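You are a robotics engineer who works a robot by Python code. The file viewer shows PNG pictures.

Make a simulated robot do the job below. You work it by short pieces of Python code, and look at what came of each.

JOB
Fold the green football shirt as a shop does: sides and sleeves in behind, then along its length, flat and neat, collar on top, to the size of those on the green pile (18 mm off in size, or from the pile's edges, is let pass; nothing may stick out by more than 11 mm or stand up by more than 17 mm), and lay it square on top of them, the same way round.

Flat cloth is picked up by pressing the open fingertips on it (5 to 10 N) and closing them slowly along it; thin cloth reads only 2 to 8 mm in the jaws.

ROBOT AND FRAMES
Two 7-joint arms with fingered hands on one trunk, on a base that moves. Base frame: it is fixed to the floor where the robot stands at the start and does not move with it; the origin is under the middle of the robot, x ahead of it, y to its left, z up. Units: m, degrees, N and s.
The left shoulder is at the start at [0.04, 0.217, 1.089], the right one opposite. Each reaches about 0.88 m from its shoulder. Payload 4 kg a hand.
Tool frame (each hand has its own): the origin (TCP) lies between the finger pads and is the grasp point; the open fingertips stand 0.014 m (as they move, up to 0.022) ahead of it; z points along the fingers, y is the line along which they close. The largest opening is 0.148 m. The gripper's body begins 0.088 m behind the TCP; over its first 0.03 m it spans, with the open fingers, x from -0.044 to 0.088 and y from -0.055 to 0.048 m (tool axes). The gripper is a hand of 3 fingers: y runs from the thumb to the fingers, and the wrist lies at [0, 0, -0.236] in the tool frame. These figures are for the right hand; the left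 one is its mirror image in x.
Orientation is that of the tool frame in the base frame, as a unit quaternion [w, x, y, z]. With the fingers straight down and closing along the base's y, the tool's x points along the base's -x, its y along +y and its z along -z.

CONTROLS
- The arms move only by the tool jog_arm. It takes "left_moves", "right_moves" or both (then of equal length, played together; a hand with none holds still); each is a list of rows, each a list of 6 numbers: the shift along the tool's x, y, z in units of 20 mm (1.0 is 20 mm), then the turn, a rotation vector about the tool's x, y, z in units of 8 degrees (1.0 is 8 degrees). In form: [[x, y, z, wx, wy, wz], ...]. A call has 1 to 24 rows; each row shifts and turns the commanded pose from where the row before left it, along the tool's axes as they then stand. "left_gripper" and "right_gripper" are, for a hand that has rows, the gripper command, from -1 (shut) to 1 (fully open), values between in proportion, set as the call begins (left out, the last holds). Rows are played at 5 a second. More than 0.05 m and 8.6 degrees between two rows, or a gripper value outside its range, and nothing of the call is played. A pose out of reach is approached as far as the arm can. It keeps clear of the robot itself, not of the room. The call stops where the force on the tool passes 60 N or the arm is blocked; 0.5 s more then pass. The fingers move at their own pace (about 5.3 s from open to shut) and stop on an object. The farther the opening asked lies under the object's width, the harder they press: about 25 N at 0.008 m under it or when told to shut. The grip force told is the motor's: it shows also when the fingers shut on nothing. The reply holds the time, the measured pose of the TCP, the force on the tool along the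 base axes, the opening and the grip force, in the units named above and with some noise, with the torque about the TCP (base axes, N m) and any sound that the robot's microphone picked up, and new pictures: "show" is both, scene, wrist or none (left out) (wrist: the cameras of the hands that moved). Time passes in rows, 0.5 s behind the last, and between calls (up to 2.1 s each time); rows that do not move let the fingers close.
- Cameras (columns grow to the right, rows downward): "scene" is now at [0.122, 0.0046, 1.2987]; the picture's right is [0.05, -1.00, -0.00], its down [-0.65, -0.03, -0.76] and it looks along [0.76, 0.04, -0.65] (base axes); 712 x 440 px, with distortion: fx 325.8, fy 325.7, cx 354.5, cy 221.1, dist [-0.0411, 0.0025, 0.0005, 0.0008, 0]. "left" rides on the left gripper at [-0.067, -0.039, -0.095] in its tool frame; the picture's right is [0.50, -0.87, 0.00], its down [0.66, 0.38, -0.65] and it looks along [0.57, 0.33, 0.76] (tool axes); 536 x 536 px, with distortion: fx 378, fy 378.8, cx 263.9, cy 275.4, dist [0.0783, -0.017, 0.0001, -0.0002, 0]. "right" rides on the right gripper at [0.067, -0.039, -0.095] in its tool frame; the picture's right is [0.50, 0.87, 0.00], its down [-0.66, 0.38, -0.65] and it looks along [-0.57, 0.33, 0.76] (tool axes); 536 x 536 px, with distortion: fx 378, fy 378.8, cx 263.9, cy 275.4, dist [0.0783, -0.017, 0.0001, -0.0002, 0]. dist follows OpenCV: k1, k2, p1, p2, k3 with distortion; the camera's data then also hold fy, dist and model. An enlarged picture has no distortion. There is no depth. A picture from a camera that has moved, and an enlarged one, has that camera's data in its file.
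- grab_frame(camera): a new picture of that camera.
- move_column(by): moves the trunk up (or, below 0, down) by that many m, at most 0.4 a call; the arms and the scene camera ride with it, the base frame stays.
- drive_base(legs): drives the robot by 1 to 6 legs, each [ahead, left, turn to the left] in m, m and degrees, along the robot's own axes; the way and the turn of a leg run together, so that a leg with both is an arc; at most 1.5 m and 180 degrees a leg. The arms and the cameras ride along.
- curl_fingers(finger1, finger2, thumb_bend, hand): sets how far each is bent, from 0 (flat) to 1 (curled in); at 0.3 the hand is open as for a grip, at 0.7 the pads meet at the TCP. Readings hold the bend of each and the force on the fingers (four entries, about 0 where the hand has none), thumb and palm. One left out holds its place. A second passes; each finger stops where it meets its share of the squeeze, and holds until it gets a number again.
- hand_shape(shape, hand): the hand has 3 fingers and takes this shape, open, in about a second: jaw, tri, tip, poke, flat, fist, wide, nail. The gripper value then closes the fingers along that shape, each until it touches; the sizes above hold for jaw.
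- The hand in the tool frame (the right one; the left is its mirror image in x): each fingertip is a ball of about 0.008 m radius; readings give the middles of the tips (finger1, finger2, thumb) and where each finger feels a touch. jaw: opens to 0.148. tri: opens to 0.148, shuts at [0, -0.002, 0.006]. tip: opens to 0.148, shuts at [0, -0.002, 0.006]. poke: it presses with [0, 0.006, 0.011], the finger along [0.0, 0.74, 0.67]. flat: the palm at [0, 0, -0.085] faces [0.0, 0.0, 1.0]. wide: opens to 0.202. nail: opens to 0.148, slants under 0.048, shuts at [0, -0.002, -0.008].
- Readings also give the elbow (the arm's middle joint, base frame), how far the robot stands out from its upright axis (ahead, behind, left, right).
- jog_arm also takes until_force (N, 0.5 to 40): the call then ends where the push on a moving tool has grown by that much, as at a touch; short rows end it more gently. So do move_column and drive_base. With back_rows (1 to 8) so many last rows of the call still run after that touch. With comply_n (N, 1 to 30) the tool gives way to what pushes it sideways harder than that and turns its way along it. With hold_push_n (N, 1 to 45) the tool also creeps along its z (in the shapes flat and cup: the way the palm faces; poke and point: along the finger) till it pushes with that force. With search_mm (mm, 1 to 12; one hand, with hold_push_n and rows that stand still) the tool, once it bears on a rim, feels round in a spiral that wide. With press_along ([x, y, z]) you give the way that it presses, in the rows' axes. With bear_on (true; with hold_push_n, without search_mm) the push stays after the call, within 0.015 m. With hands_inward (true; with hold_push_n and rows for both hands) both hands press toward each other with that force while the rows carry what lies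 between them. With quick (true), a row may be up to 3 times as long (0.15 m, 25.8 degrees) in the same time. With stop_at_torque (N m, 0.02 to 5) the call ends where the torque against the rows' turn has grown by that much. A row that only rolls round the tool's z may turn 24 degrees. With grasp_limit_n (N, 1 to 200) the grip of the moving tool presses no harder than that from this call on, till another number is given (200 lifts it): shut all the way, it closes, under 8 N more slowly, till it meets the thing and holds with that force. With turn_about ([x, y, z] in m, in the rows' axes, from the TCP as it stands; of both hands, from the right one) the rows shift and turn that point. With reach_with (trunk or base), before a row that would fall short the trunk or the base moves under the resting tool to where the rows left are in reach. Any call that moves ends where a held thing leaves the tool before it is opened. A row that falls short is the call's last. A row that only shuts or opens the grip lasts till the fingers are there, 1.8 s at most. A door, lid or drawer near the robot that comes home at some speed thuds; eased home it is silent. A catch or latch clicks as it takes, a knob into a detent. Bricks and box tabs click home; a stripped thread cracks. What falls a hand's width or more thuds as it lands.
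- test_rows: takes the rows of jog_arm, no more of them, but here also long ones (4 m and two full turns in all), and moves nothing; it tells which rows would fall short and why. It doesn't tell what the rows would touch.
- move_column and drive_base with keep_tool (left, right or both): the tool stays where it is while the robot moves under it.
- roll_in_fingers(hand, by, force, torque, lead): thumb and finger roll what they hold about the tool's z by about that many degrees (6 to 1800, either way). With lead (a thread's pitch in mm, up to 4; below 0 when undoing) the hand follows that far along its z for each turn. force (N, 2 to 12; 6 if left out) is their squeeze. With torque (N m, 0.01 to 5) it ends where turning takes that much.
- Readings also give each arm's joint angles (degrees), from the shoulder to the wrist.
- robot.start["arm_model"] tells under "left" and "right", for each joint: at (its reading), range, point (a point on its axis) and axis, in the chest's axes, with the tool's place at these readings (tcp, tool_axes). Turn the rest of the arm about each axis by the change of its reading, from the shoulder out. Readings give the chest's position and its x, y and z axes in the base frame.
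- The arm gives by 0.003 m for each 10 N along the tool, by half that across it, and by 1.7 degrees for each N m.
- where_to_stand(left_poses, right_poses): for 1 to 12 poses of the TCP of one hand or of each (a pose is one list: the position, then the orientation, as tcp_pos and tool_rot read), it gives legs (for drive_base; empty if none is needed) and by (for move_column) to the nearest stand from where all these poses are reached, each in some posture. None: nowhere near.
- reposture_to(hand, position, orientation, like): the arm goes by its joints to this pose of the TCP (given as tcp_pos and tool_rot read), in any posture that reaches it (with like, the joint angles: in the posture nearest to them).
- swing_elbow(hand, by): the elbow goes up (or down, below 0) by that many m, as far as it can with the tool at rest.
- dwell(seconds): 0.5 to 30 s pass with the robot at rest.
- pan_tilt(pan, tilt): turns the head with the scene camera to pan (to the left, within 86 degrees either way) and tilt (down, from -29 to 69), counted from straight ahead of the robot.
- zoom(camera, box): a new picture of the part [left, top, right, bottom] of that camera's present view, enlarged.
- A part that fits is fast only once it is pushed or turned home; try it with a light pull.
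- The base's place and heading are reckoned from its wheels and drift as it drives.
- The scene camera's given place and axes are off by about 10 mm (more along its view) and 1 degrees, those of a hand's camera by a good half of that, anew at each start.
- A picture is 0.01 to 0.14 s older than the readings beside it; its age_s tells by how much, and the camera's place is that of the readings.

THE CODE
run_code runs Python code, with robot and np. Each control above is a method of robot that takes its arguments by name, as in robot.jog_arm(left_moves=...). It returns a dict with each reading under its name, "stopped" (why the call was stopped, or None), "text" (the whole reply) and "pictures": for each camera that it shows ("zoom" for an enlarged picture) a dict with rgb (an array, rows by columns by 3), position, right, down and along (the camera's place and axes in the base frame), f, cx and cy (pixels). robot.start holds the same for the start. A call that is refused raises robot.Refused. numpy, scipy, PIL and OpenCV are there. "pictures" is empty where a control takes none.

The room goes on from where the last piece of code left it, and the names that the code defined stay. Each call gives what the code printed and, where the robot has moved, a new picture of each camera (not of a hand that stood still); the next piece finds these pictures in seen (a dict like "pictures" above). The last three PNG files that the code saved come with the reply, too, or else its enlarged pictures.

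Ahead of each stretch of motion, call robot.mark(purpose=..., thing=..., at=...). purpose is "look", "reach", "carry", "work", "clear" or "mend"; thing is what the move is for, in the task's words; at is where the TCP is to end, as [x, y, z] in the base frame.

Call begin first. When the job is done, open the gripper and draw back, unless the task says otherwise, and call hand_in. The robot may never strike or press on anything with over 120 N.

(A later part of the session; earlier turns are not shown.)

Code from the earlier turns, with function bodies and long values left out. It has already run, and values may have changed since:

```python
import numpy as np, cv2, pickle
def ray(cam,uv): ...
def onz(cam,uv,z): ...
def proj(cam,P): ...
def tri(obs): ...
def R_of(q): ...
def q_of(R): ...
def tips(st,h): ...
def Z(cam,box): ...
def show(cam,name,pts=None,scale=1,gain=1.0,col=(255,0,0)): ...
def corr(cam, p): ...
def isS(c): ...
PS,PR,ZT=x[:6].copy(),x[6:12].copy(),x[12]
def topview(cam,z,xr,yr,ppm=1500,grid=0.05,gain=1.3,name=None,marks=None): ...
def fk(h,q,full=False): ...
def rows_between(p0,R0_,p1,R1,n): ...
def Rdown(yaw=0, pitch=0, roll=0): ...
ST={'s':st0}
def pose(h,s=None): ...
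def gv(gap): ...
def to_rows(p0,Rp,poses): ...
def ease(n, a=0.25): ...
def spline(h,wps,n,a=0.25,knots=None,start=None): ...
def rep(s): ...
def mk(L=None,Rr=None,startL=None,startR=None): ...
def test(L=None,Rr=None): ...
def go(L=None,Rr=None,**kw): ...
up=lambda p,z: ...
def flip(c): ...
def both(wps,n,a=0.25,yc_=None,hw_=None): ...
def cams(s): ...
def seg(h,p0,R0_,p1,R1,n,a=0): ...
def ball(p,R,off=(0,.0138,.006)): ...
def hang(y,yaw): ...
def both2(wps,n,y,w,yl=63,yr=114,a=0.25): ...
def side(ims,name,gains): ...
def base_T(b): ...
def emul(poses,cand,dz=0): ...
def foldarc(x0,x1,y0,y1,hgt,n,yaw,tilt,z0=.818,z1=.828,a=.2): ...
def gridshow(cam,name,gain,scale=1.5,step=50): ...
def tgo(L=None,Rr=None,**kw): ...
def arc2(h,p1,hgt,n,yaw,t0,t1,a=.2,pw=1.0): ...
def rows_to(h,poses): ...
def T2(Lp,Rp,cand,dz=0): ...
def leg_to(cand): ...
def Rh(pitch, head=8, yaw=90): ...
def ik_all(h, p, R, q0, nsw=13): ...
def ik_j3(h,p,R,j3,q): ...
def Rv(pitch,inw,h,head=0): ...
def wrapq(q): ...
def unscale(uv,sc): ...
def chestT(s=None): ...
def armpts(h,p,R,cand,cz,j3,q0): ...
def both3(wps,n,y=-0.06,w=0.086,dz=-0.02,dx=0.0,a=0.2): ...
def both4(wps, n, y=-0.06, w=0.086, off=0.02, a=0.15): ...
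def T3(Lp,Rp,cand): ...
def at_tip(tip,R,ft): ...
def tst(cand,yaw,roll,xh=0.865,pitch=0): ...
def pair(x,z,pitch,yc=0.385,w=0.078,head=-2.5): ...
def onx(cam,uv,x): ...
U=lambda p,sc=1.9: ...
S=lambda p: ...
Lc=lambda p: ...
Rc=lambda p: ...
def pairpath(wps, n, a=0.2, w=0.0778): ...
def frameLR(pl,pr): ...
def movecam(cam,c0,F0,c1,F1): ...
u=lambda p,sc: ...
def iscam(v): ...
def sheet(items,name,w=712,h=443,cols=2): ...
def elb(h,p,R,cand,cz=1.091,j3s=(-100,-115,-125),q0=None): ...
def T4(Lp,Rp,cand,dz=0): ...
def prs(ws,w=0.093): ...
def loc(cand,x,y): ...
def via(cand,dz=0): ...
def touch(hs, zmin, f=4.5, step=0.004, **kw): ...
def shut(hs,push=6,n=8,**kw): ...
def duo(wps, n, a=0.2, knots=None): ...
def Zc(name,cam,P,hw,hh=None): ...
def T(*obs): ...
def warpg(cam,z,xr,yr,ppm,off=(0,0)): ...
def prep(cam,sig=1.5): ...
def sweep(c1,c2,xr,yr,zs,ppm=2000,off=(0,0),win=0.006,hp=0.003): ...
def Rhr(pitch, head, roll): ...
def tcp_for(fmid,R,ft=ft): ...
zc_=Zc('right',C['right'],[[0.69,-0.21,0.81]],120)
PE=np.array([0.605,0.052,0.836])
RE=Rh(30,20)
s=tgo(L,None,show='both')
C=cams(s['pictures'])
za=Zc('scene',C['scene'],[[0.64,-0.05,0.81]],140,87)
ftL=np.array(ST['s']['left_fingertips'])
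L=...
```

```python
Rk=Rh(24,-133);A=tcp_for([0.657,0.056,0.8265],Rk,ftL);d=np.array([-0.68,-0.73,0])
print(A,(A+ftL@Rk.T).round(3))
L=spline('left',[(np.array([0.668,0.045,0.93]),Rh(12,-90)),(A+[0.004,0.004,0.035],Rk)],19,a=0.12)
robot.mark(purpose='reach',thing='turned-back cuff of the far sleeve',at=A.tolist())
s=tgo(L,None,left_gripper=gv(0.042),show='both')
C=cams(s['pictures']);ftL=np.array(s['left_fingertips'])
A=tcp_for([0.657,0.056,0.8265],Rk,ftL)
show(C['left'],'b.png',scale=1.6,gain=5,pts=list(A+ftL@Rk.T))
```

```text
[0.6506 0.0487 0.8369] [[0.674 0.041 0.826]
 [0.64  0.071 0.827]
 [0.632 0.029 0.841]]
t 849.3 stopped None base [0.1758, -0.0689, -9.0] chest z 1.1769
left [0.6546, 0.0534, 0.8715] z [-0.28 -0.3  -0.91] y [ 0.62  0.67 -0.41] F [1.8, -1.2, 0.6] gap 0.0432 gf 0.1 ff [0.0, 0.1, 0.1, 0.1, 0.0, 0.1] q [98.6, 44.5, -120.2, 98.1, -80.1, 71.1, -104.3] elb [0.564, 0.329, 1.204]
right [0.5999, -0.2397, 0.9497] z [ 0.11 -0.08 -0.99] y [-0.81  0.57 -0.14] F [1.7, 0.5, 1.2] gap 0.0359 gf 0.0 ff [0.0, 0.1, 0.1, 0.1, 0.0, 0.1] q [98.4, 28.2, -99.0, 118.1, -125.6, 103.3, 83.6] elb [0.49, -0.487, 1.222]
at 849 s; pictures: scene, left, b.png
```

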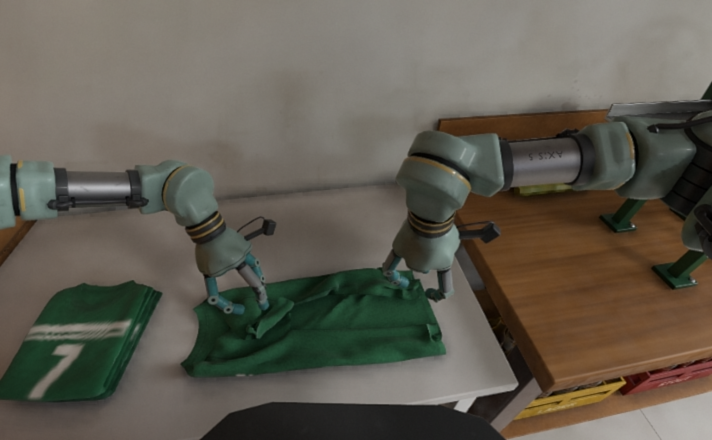

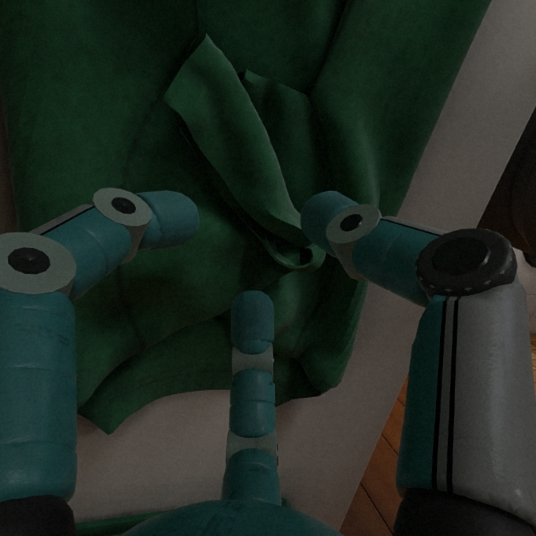

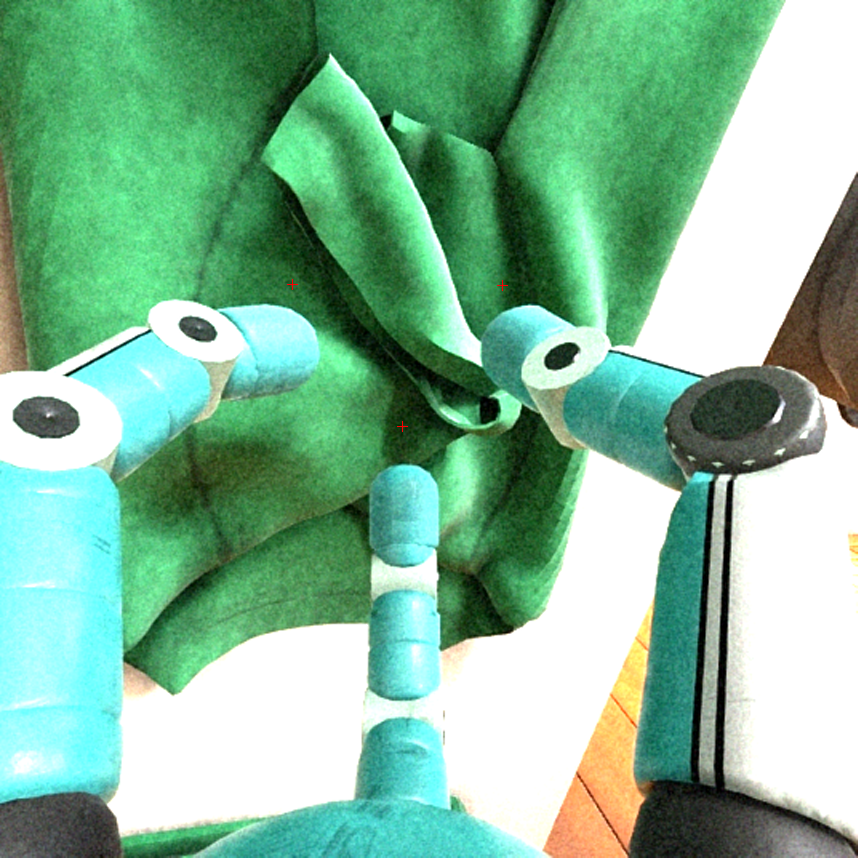

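```python
A=tcp_for([0.654,0.059,0.8255],Rk,ftL);d=np.array([-0.70,-0.71,0])
L=spline('left',[(A+[0.002,0.002,0.012],Rk),(A,Rk)],4)
L+=spline('left',[(A+0.035*d,Rk),(A+0.066*d+[0,0,-0.001],Rk),(A+0.078*d+[0,0,0.004],Rk)],8,a=0.2,start=L[-1])
L+=spline('left',[(A+0.08*d+[0,-0.003,0.03],Rh(22,-131)),(np.array([0.64,-0.03,0.93]),Rh(12,-120))],7,start=L[-1])
robot.mark(purpose='work',thing='far sleeve cuff: stroke it flat',at=(A+0.078*d).tolist())
s=tgo(L,None,show='both')
C=cams(s['pictures'])
show(C['left'],'b.png',scale=1.6,gain=5)
za=Zc('scene',C['scene'],[[0.64,-0.05,0.81]],140,87);show(za,'a.png',scale=1.5,gain=2.8)
topview(za,0.812,(0.50,0.78),(-0.32,0.22),ppm=2000,grid=0.02,gain=2.8,name='c.png')
```

```text
t 853.7 stopped None base [0.1758, -0.0689, -9.0] chest z 1.1747
left [0.6397, -0.0304, 0.9296] z [-0.1  -0.17 -0.98] y [ 0.49  0.85 -0.2 ] F [0.7, -1.5, 0.4] gap 0.0432 gf 0.1 ff [0.1, 0.0, 0.0, 0.0, 0.0, 0.0] q [108.9, 32.4, -119.3, 109.8, -91.0, 68.7, -62.4] elb [0.586, 0.261, 1.266]
right [0.5998, -0.24, 0.9497] z [ 0.11 -0.08 -0.99] y [-0.81  0.57 -0.14] F [1.2, 0.2, 1.4] gap 0.0359 gf 0.0 ff [0.1, 0.1, 0.0, 0.1, 0.1, 0.0] q [98.6, 28.2, -98.9, 118.1, -125.4, 103.5, 83.5] elb [0.49, -0.4869, 1.221]
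at 854 s; pictures: scene, left, b.png, a.png, c.png
```

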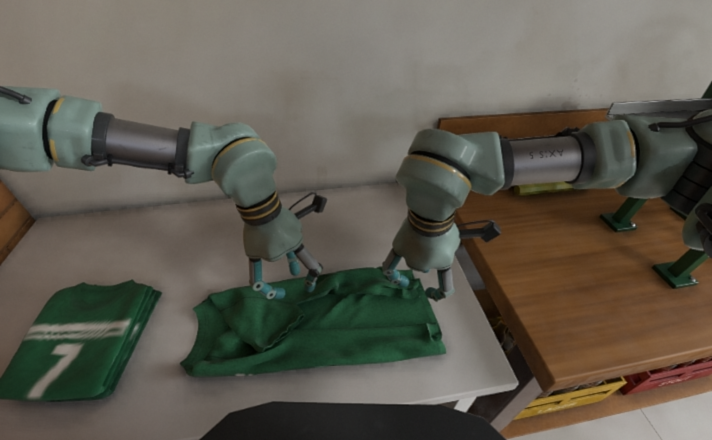

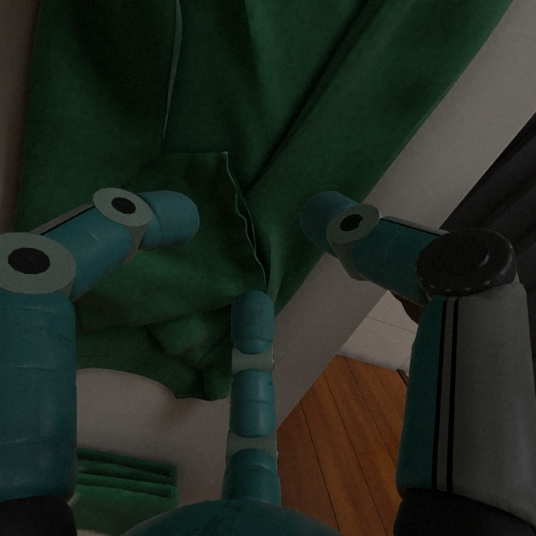

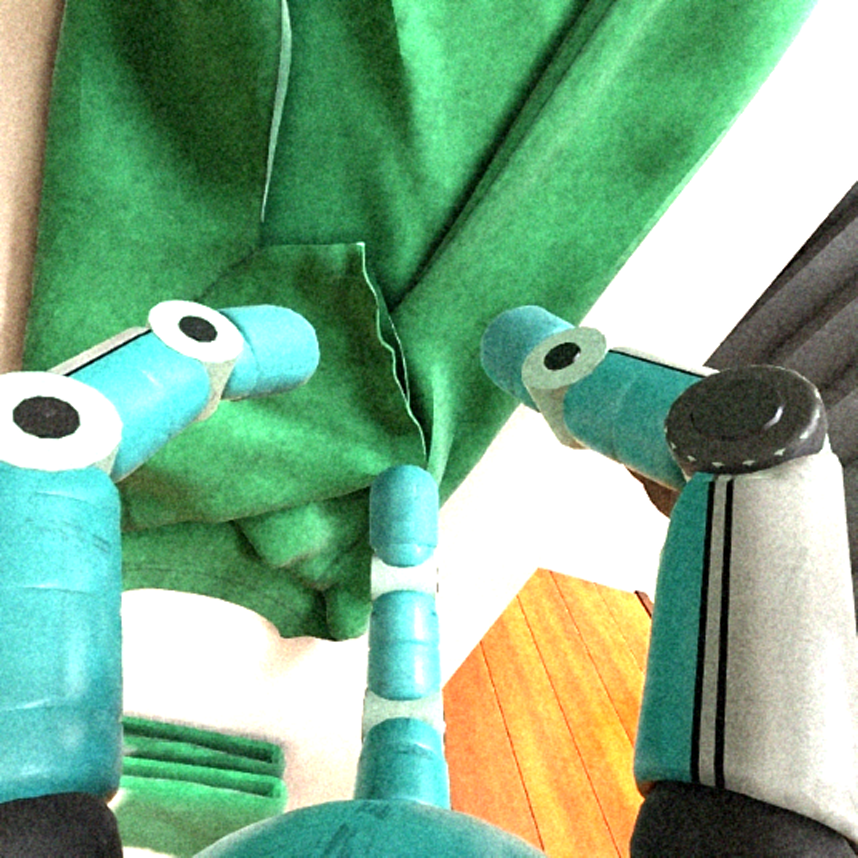

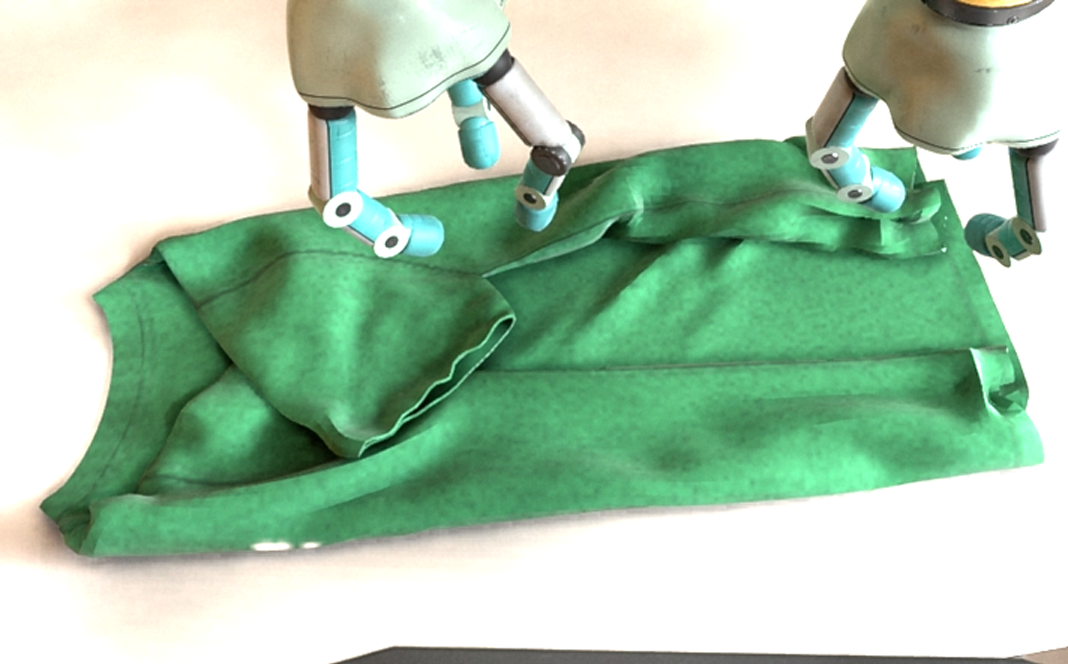

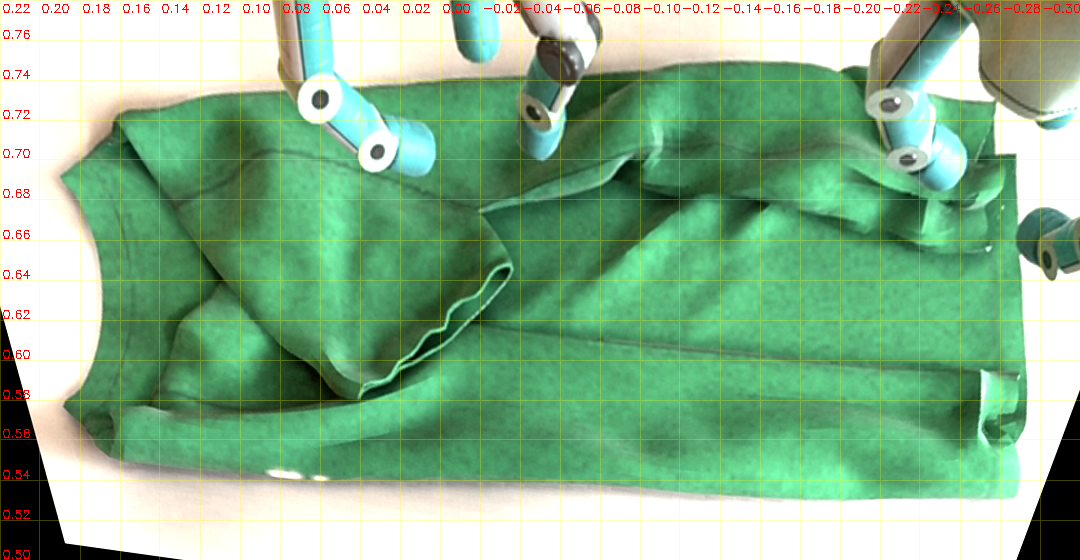

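```python
za=Zc('scene',C['scene'],[[0.69,-0.17,0.81]],64,40);show(za,'a.png',scale=1.5,gain=2.8)
fr=corr(robot.grab_frame(camera='right')['pictures']['right'],PR)
zc_=Zc('right',fr,[[0.69,-0.12,0.81]],130);show(zc_,'c.png',scale=1.6,gain=2.6)
zb=Zc('left',C['left'],[[0.69,-0.08,0.81]],130);show(zb,'b.png',scale=1.6,gain=5)
```

```text
at 854 s; pictures: a.png, c.png, b.png
```

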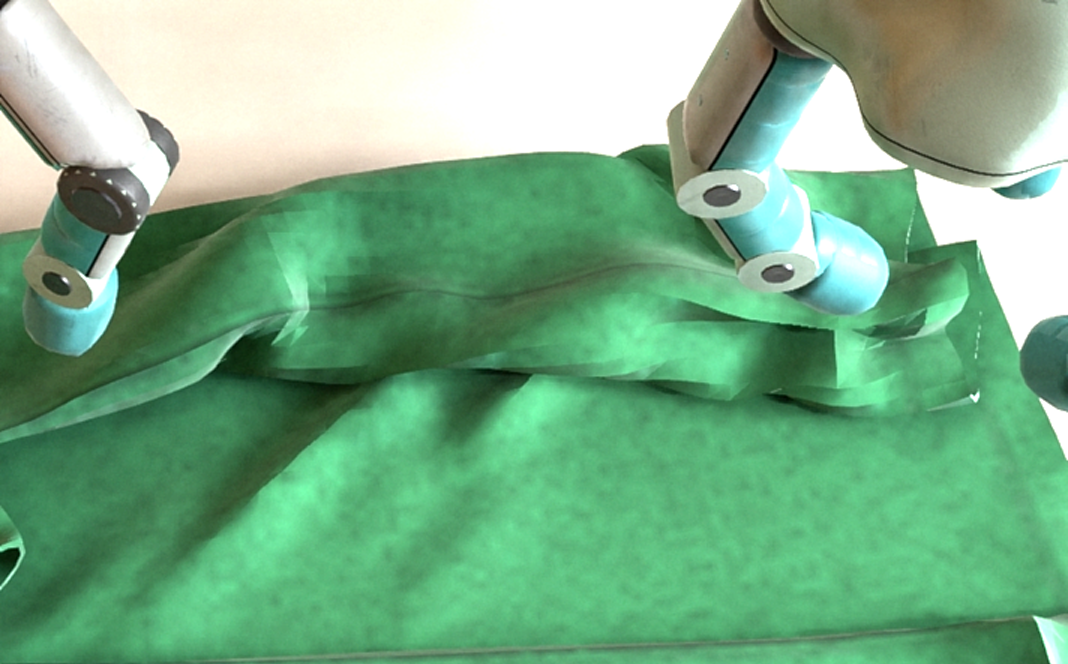

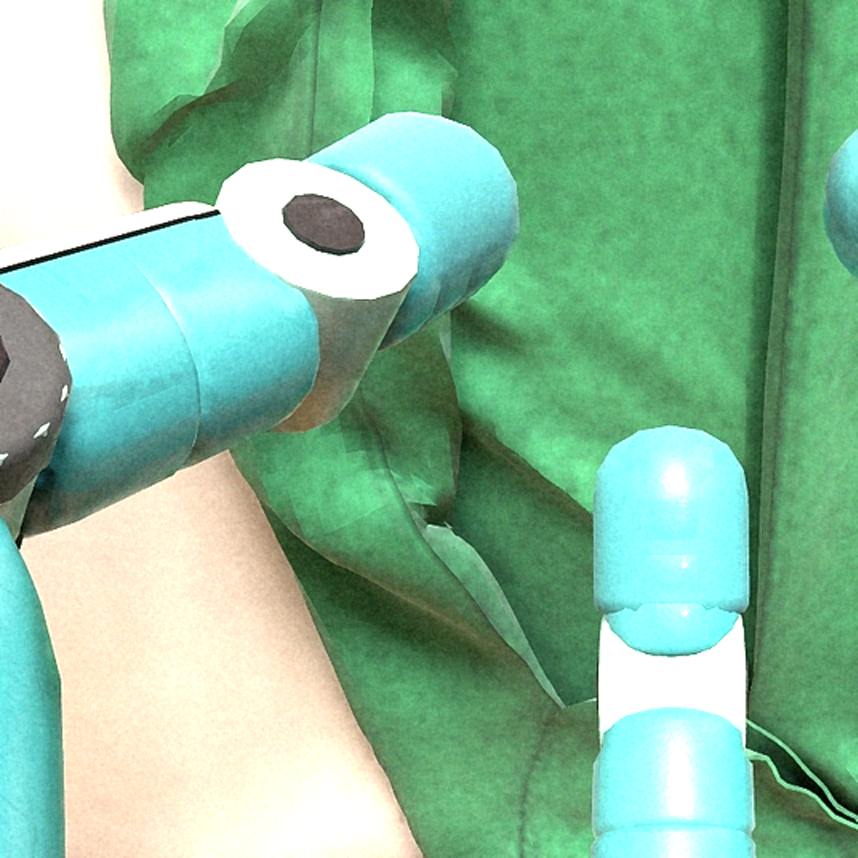

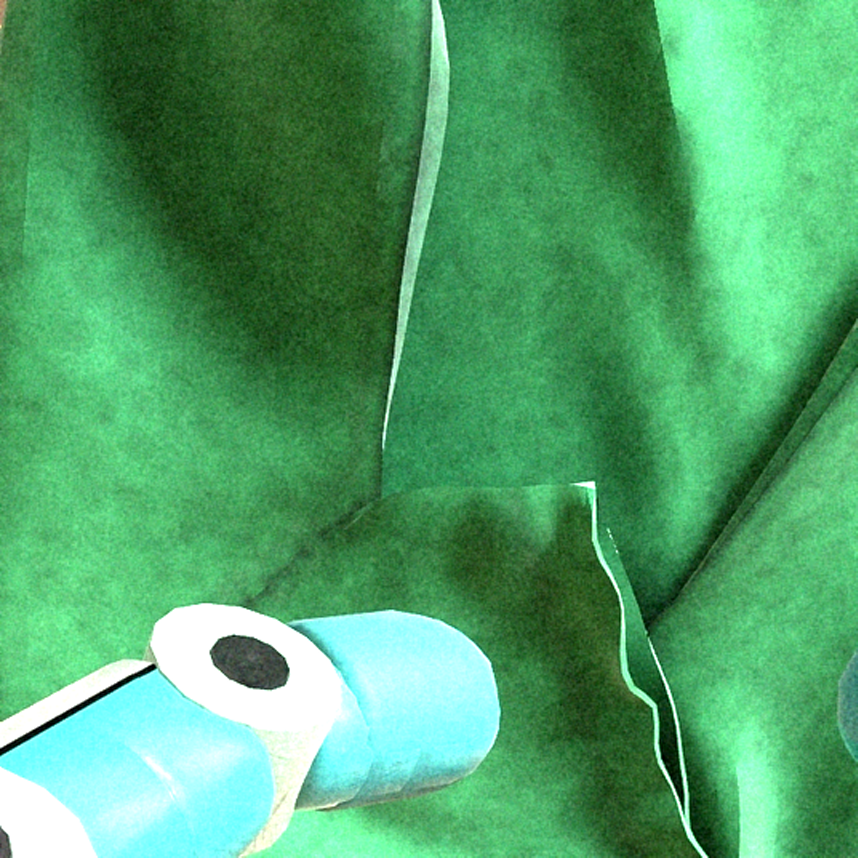

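```python
print([ (j['range']) for j in robot.start['arm_model']['left']['joints']] if isinstance(robot.start['arm_model']['left'],dict) and 'joints' in robot.start['arm_model']['left'] else robot.start['arm_model']['left'])
ftW=np.array([[-0.059,0.034,0.006],[0.059,0.034,0.006],[0,-0.068,0.006]])
for hd,pt in ((-175,12),(-168,12),(-160,12)):
    Rk=Rh(pt,hd);A=tcp_for([0.755,-0.185,0.8245],Rk,ftW);d=np.array([np.cos(np.radians(-172)),np.sin(np.radians(-172)),0])
    L=spline('left',[(A+[0,0.02,0.06],Rk)],14,a=0.1);L+=spline('left',[(A,Rk)],3,start=L[-1]);L+=spline('left',[(A+0.10*d,Rk)],6,start=L[-1])
    Rr=spline('right',[(np.array([0.54,-0.31,0.94]),Rh(0,-70))],10);Rr+=[Rr[-1]]*(len(L)-10)
    print(hd,(A+ftW@Rk.T).round(3));test(L,Rr)
```

```text
{'at': [118.47, 35.48, -87.78, 105.22, -107.32, 126.66, -61.78], 'range': [[-66.0, 170.0], [-23.0, 147.0], [-147.0, 147.0], [2.0, 144.0], [-164.0, 164.0], [-164.0, 164.0], [-172.0, 172.0]], 'point': [[0.0352, 0.1465, 0.001], [0.0352, 0.2166, 0.001], [0.1135, 0.2802, 0.0438], [0.3108, 0.4041, 0.1533], [0.3607, 0.3312, 0.1848], [0.4146, 0.1541, 0.2224], [0.415, 0.1542, 0.1674]], 'axis': [[0.0, -1.0, 0.0], [-0.4806, 0.0, 0.877], [-0.7141, -0.5804, -0.3913], [0.4999, -0.0315, -0.8655], [-0.2853, 0.9376, -0.199], [0.4045, 0.7634, 0.5036], [-0.0072, -0.0006, 1.0]], 'slides': [False, False, False, False, False, False, False], 'tcp': [0.4163, 0.1543, -0.0133], 'tool_axes': [[-1.0, -0.0018, -0.0072], [-0.0018, 1.0, 0.0006], [0.0072, 0.0006, -1.0]]}
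-175 [[ 0.76  -0.244  0.824]
 [ 0.75  -0.126  0.824]
 [ 0.656 -0.194  0.846]]
every row is in reach
left fingertips at the last pose, as now bent (base frame): [[0.639, -0.227, 0.829], [0.635, -0.176, 0.83], [0.594, -0.205, 0.838]]
right fingertips at the last pose, as now bent (base frame): [[0.514, -0.306, 0.934], [0.556, -0.29, 0.934], [0.549, -0.334, 0.934]]
-168 [[ 0.767 -0.243  0.824]
 [ 0.743 -0.127  0.824]
 [ 0.657 -0.206  0.846]]
every row is in reach
left fingertips at the last pose, as now bent (base frame): [[0.643, -0.228, 0.829], [0.633, -0.178, 0.83], [0.596, -0.212, 0.838]]
right fingertips at the last pose, as now bent (base frame): [[0.514, -0.306, 0.934], [0.556, -0.29, 0.934], [0.549, -0.334, 0.934]]
-160 [[ 0.775 -0.24   0.824]
 [ 0.735 -0.13   0.824]
 [ 0.661 -0.219  0.846]]
every row is in reach
left fingertips at the last pose, as now bent (base frame): [[0.647, -0.23, 0.829], [0.63, -0.182, 0.83], [0.598, -0.22, 0.838]]
right fingertips at the last pose, as now bent (base frame): [[0.514, -0.306, 0.934], [0.556, -0.29, 0.934], [0.549, -0.334, 0.934]]
at 854 s; pictures: scene
```

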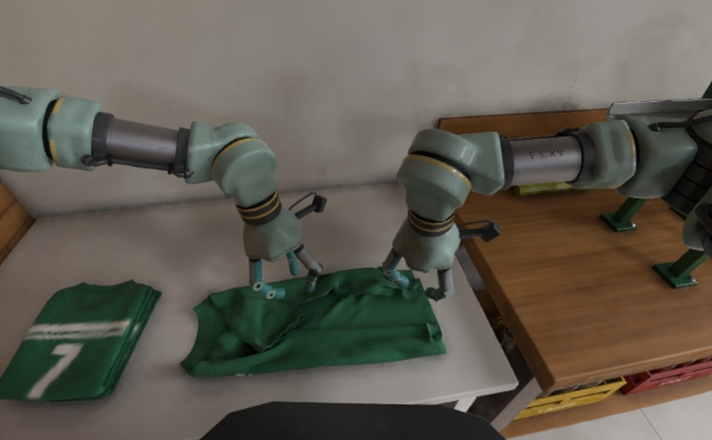

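```python
b=ST['s']['robot x, y, heading']
for p,R in (([0.53,-0.29,1.0],Rh(0,-60)),([0.52,-0.27,1.02],Rh(0,-60)),([0.56,-0.295,0.83],Rh(-4,-90)),([0.56,-0.295,0.9],Rh(-4,-90))):
    print(p,elb('right',p,R,b,cz=1.175,j3s=(-90,-100,-115)))
Rk=Rh(12,-173);A=tcp_for([0.755,-0.185,0.8245],Rk,ftW);d=np.array([np.cos(np.radians(-174)),np.sin(np.radians(-174)),0])
E=A+0.095*d;print(E,E+Rk@np.array([-0.067,-0.039,-0.095]))
fs=C['scene'];show(fs,'a.png',scale=1.5,gain=1.8,pts=[[0.45,-0.55,1.25],[0.4,-0.6,1.2],[0.55,-0.33,0.85]])
```

```text
[0.53, -0.29, 1.0] [(-90, np.float64(0.0), [0.43, -0.55, 1.23], [100.0, 42.0, -90.0, 126.0, -116.0, 111.0, 99.0]), (-100, np.float64(0.0), [0.42, -0.55, 1.26], [107.0, 41.0, -100.0, 126.0, -109.0, 101.0, 103.0]), (-115, np.float64(0.0), [0.42, -0.53, 1.31], [119.0, 38.0, -115.0, 126.0, -100.0, 86.0, 106.0])]
[0.52, -0.27, 1.02] [(-90, np.float64(0.0), [0.44, -0.54, 1.25], [103.0, 39.0, -90.0, 127.0, -112.0, 110.0, 104.0]), (-100, np.float64(0.0), [0.43, -0.53, 1.28], [111.0, 38.0, -100.0, 127.0, -105.0, 100.0, 107.0]), (-115, np.float64(0.0), [0.42, -0.52, 1.34], [123.0, 35.0, -115.0, 127.0, -95.0, 84.0, 109.0])]
[0.56, -0.295, 0.83] [(-90, np.float64(0.0), [0.42, -0.55, 1.09], [73.0, 42.0, -90.0, 116.0, -134.0, 99.0, 126.0]), (-100, np.float64(0.0), [0.43, -0.55, 1.13], [81.0, 42.0, -100.0, 116.0, -128.0, 90.0, 131.0]), (-115, np.float64(0.0), [0.44, -0.54, 1.17], [92.0, 39.0, -115.0, 116.0, -119.0, 76.0, 138.0])]
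[0.56, -0.295, 0.9] [(-90, np.float64(0.0), [0.43, -0.56, 1.15], [84.0, 43.0, -90.0, 120.0, -126.0, 102.0, 126.0]), (-100, np.float64(0.0), [0.43, -0.56, 1.18], [91.0, 42.0, -100.0, 120.0, -120.0, 93.0, 130.0]), (-115, np.float64(0.0), [0.44, -0.54, 1.23], [102.0, 40.0, -115.0, 120.0, -111.0, 79.0, 136.0])]
[ 0.6287 -0.1988  0.8374] [ 0.6187 -0.2676  0.9385]
at 854 s; pictures: a.png
```

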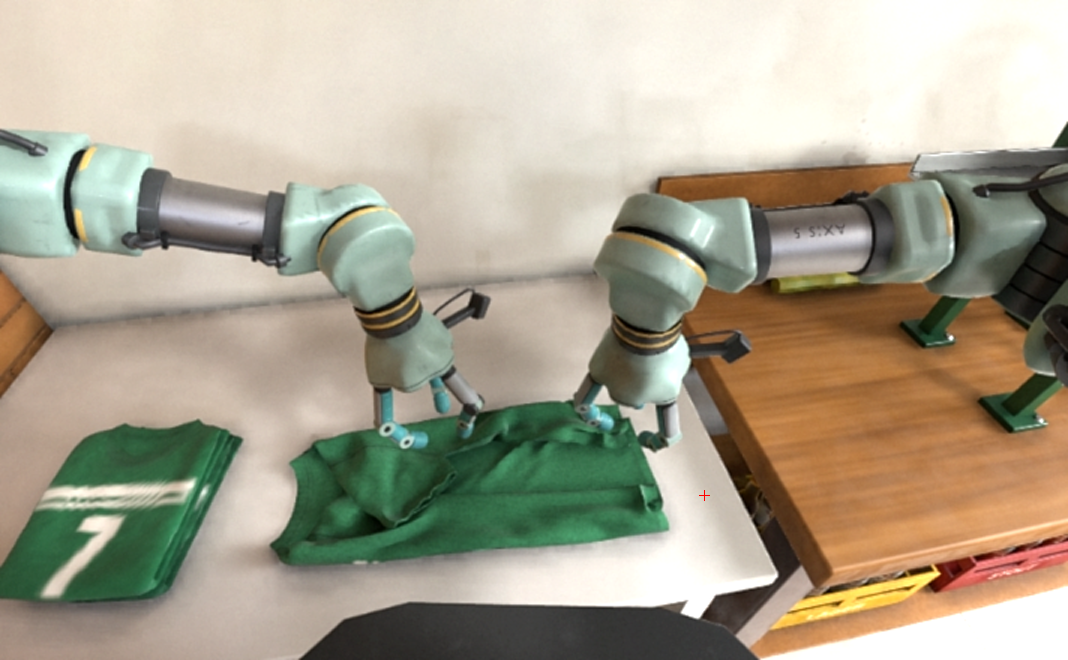

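```python
Rk=Rh(12,-173);A=tcp_for([0.757,-0.185,0.8245],Rk,ftW)
L=spline('left',[(np.array([0.70,-0.12,0.92]),Rh(12,-155)),(A+[0,0,0.035],Rk)],15,a=0.2)
Rr=spline('right',[(np.array([0.525,-0.305,1.0]),Rh(0,-70))],10);Rr+=[Rr[-1]]*5
robot.mark(purpose='reach',thing='puffed lower part of the far side flap',at=A.tolist())
s=tgo(L,Rr,left_gripper=gv(0.118),show='both')
C=cams(s['pictures']);ftL=np.array(s['left_fingertips']);print(ftL)
A=tcp_for([0.757,-0.185,0.8245],Rk,ftL);print(A,(A+ftL@Rk.T).round(3))
topview(C['left'],0.815,(0.58,0.80),(-0.32,-0.04),ppm=3000,grid=0.02,gain=5,name='b.png',marks=list(A+ftL@Rk.T))
show(C['left'],'a.png',scale=1.6,gain=5,pts=list(A+ftL@Rk.T))
```

```text
t 858.1 stopped None base [0.1758, -0.0689, -9.0] chest z 1.1747
left [0.7255, -0.1892, 0.8732] z [-0.2  -0.02 -0.98] y [ 0.97  0.12 -0.2 ] F [1.2, -1.1, 0.9] gap 0.1148 gf 0.1 ff [0.0, 0.0, 0.1, 0.1, 0.1, 0.1] q [94.1, -4.2, -119.1, 49.4, -83.0, 90.9, -145.4] elb [0.602, 0.029, 1.187]
right [0.524, -0.3055, 0.9997] z [ 0.  0. -1.] y [-0.34  0.94  0.  ] F [0.8, 0.1, 0.8] gap 0.0359 gf 0.0 ff [0.0, 0.0, 0.0, 0.0, 0.1, 0.0] q [99.4, 44.6, -88.4, 129.2, -116.7, 112.4, 109.0] elb [0.421, -0.565, 1.222]
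[[-0.0581  0.0324  0.0056]
 [ 0.0575  0.033   0.0059]
 [ 0.0001 -0.0665  0.0052]]
[ 0.7264 -0.1885  0.8369] [[ 0.764 -0.242  0.825]
 [ 0.75  -0.128  0.824]
 [ 0.661 -0.196  0.846]]
at 858 s; pictures: scene, right, left, b.png, a.png
```

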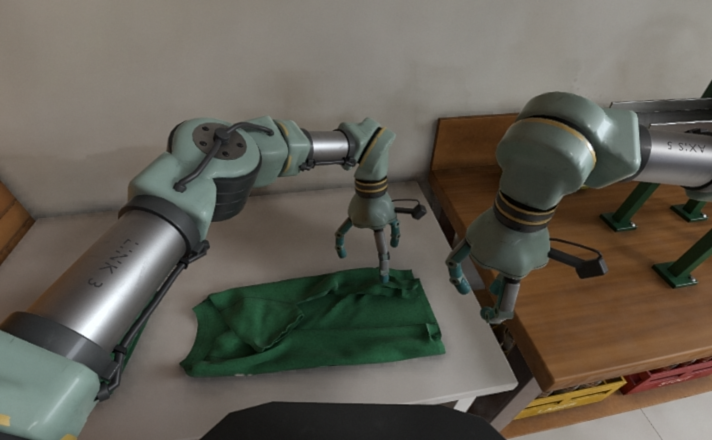

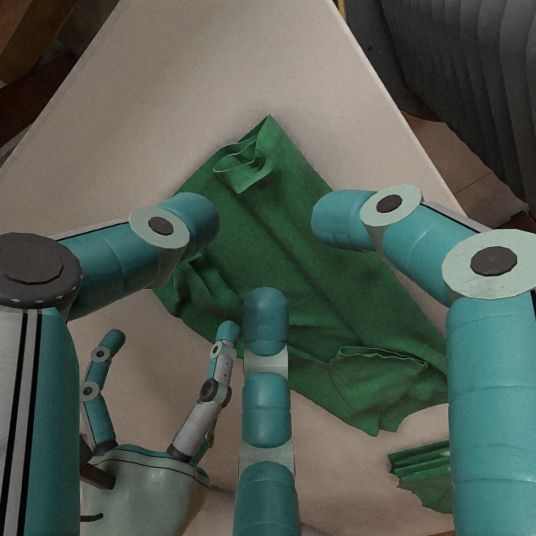

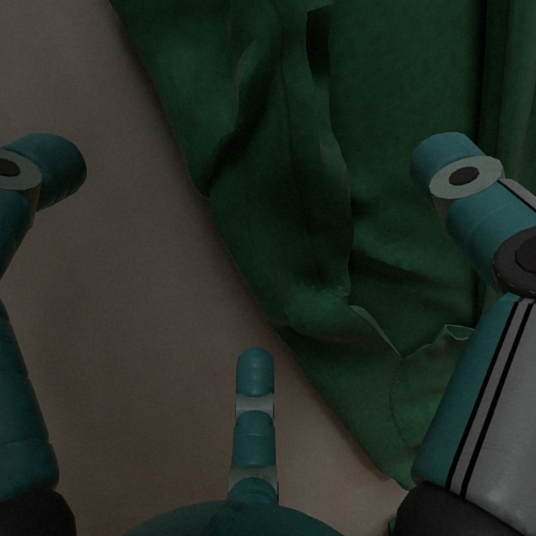

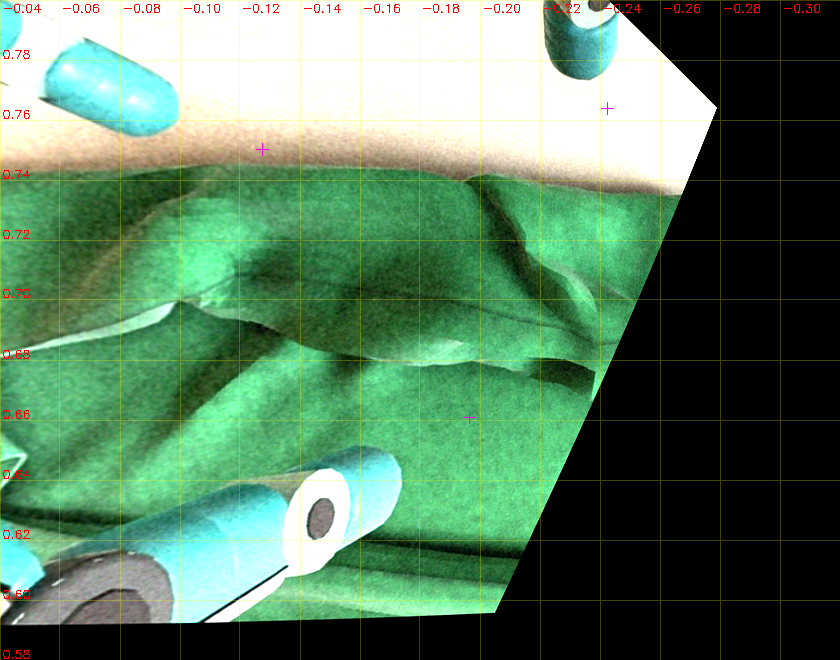

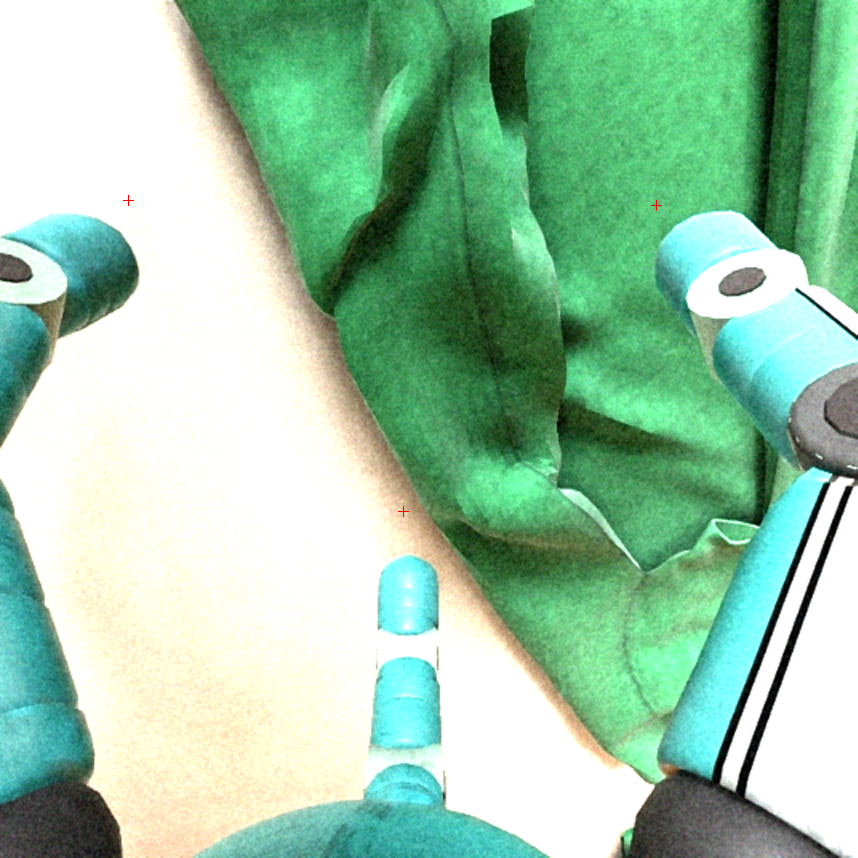

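```python
A=tcp_for([0.763,-0.176,0.8240],Rk,ftL);d=np.array([np.cos(np.radians(-175)),np.sin(np.radians(-175)),0])
L=spline('left',[(A+[0.001,0,0.012],Rk),(A,Rk)],4)
L+=spline('left',[(A+0.05*d,Rk),(A+0.088*d+[0,0,-0.001],Rk),(A+0.102*d+[0,0,0.004],Rk)],11,a=0.2,start=L[-1])
L+=spline('left',[(A+0.104*d+[0,0,0.03],Rk),(np.array([0.665,-0.20,0.915]),Rh(6,-150))],7,start=L[-1])
robot.mark(purpose='work',thing='far side flap: stroke it flat',at=(A+0.1*d).tolist())
s=tgo(L,None,show='both')
C=cams(s['pictures'])
show(C['left'],'b.png',scale=1.6,gain=5)
za=Zc('scene',C['scene'],[[0.64,-0.05,0.81]],140,87);show(za,'a.png',scale=1.5,gain=2.8)
topview(za,0.812,(0.50,0.78),(-0.32,0.22),ppm=2000,grid=0.02,gain=2.8,name='c.png')
```

```text
t 863.2 stopped None base [0.1758, -0.0689, -9.0] chest z 1.1742
left [0.6638, -0.1993, 0.915] z [-0.1  -0.05 -0.99] y [ 0.86  0.5  -0.11] F [0.6, -0.9, 0.7] gap 0.1148 gf 0.1 ff [0.1, 0.1, 0.0, 0.0, 0.1, 0.0] q [103.7, 1.7, -116.9, 78.9, -85.5, 77.6, -95.5] elb [0.604, 0.066, 1.249]
right [0.5244, -0.3052, 0.9998] z [ 0.  0. -1.] y [-0.34  0.94  0.  ] F [0.2, 0.2, 0.7] gap 0.0359 gf 0.1 ff [0.0, 0.1, 0.1, 0.0, 0.0, 0.1] q [99.5, 44.5, -88.4, 129.0, -116.6, 112.4, 109.0] elb [0.422, -0.565, 1.222]
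at 863 s; pictures: scene, left, b.png, a.png, c.png
```

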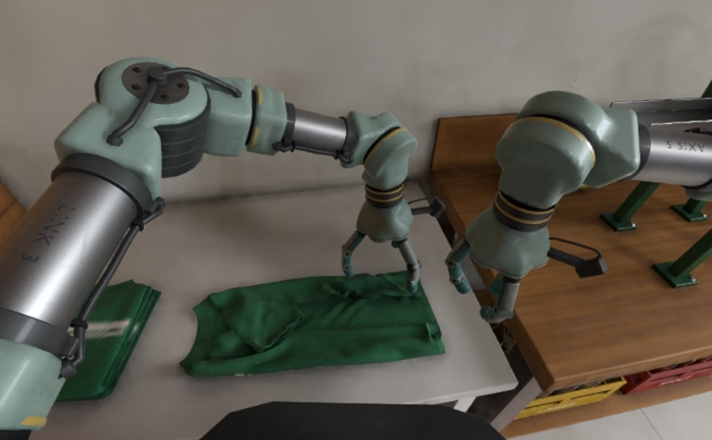

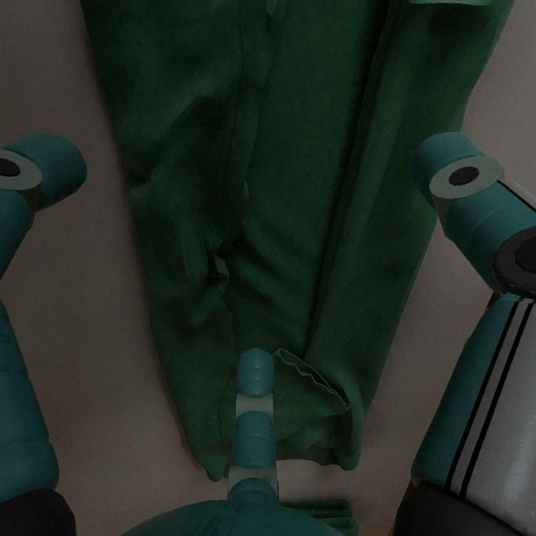

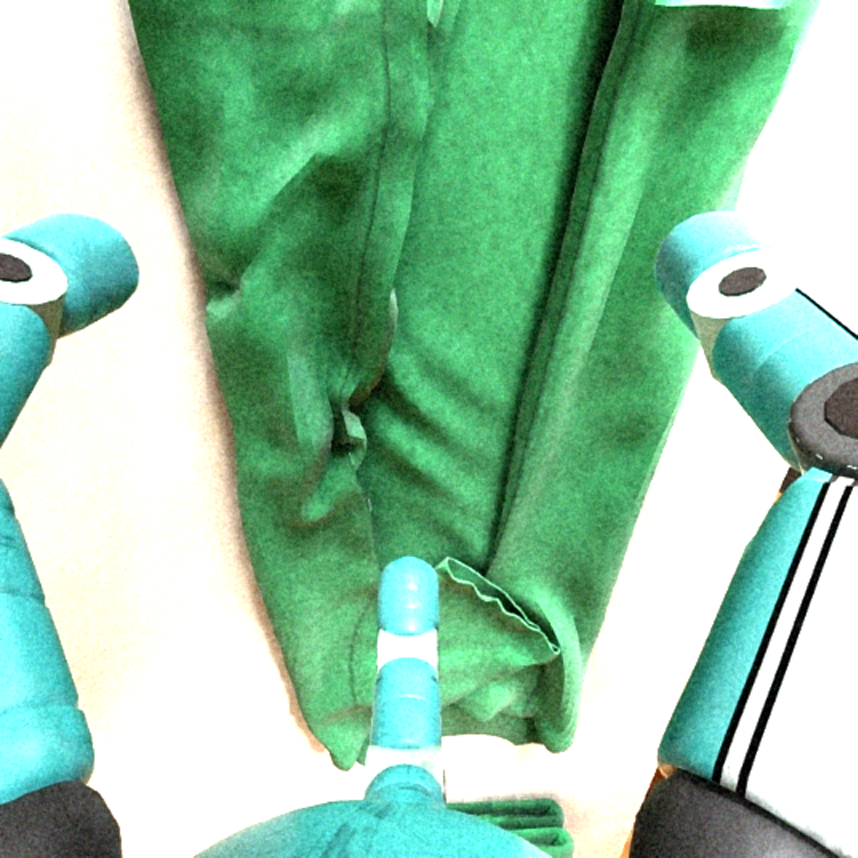

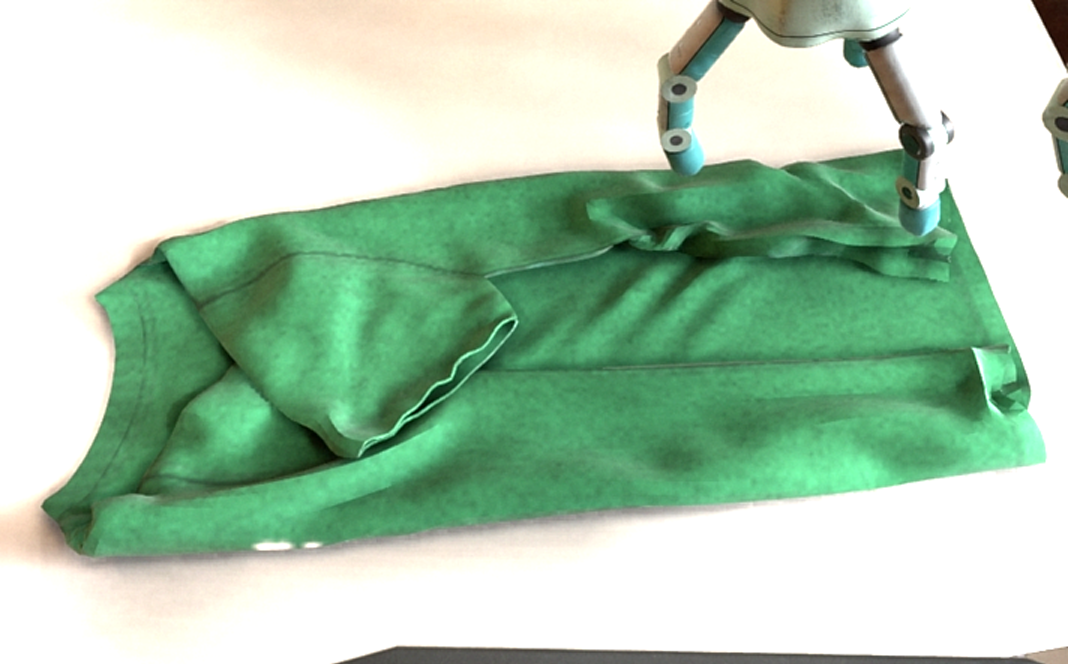

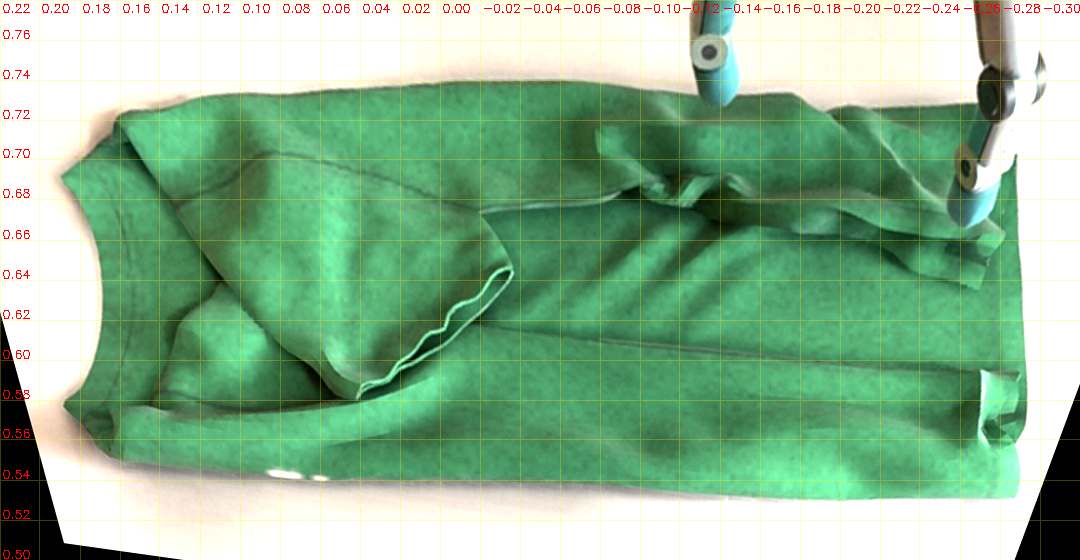

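```python
HD=-91.5
Lp,Rp=prs([(0.629,-0.277,0.865,-3,HD)],w=0.068);print(Lp[0][0],Rp[0][0])
L=spline('left',[(np.array([0.69,-0.25,0.90]),Rh(0,-110)),Lp[0]],14,a=0.2)
Rr=spline('right',[(np.array([0.54,-0.29,0.93]),Rh(-2,-85)),Rp[0]],14,a=0.2)
test(L,Rr)
l2,r2=prs([(0.629,-0.277,0.84,-3,HD),(0.629,-0.277,0.815,-3,HD),(0.629,-0.25,0.85,-3,HD),(0.629,-0.22,0.885,-3,HD),(0.63,-0.18,0.915,-3,HD),(0.632,-0.14,0.945,-3,HD),(0.633,-0.10,0.97,-3,HD),(0.635,-0.06,0.985,-3,HD),(0.636,-0.02,0.98,0,HD)],w=0.068)
test(L+l2,Rr+r2)
topview(C['scene'],0.808,(0.50,0.76),(-0.34,-0.18),ppm=3000,grid=0.02,gain=2.8,name='a.png')
fr=corr(robot.grab_frame(camera='right')['pictures']['right'],PR)
topview(fr,0.808,(0.50,0.76),(-0.34,-0.18),ppm=3000,grid=0.02,gain=2.6,name='c.png')
```

```text
[ 0.697  -0.2788  0.865 ] [ 0.561  -0.2752  0.865 ]
every row is in reach
left fingertips at the last pose, as now bent (base frame): [[0.757, -0.248, 0.861], [0.641, -0.244, 0.861], [0.696, -0.346, 0.856]]
right fingertips at the last pose, as now bent (base frame): [[0.538, -0.261, 0.86], [0.583, -0.262, 0.86], [0.56, -0.301, 0.858]]
!! big step left_moves 0.05003998401278714 5.400727360192771
!! big step right_moves 0.05003998401278714 3.0000000000000004
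every row is in reach
left fingertips at the last pose, as now bent (base frame): [[0.764, 0.009, 0.974], [0.648, 0.013, 0.973], [0.703, -0.089, 0.974]]
right fingertips at the last pose, as now bent (base frame): [[0.545, -0.004, 0.973], [0.59, -0.005, 0.973], [0.567, -0.044, 0.973]]
at 863 s; pictures: scene, a.png, c.png
```

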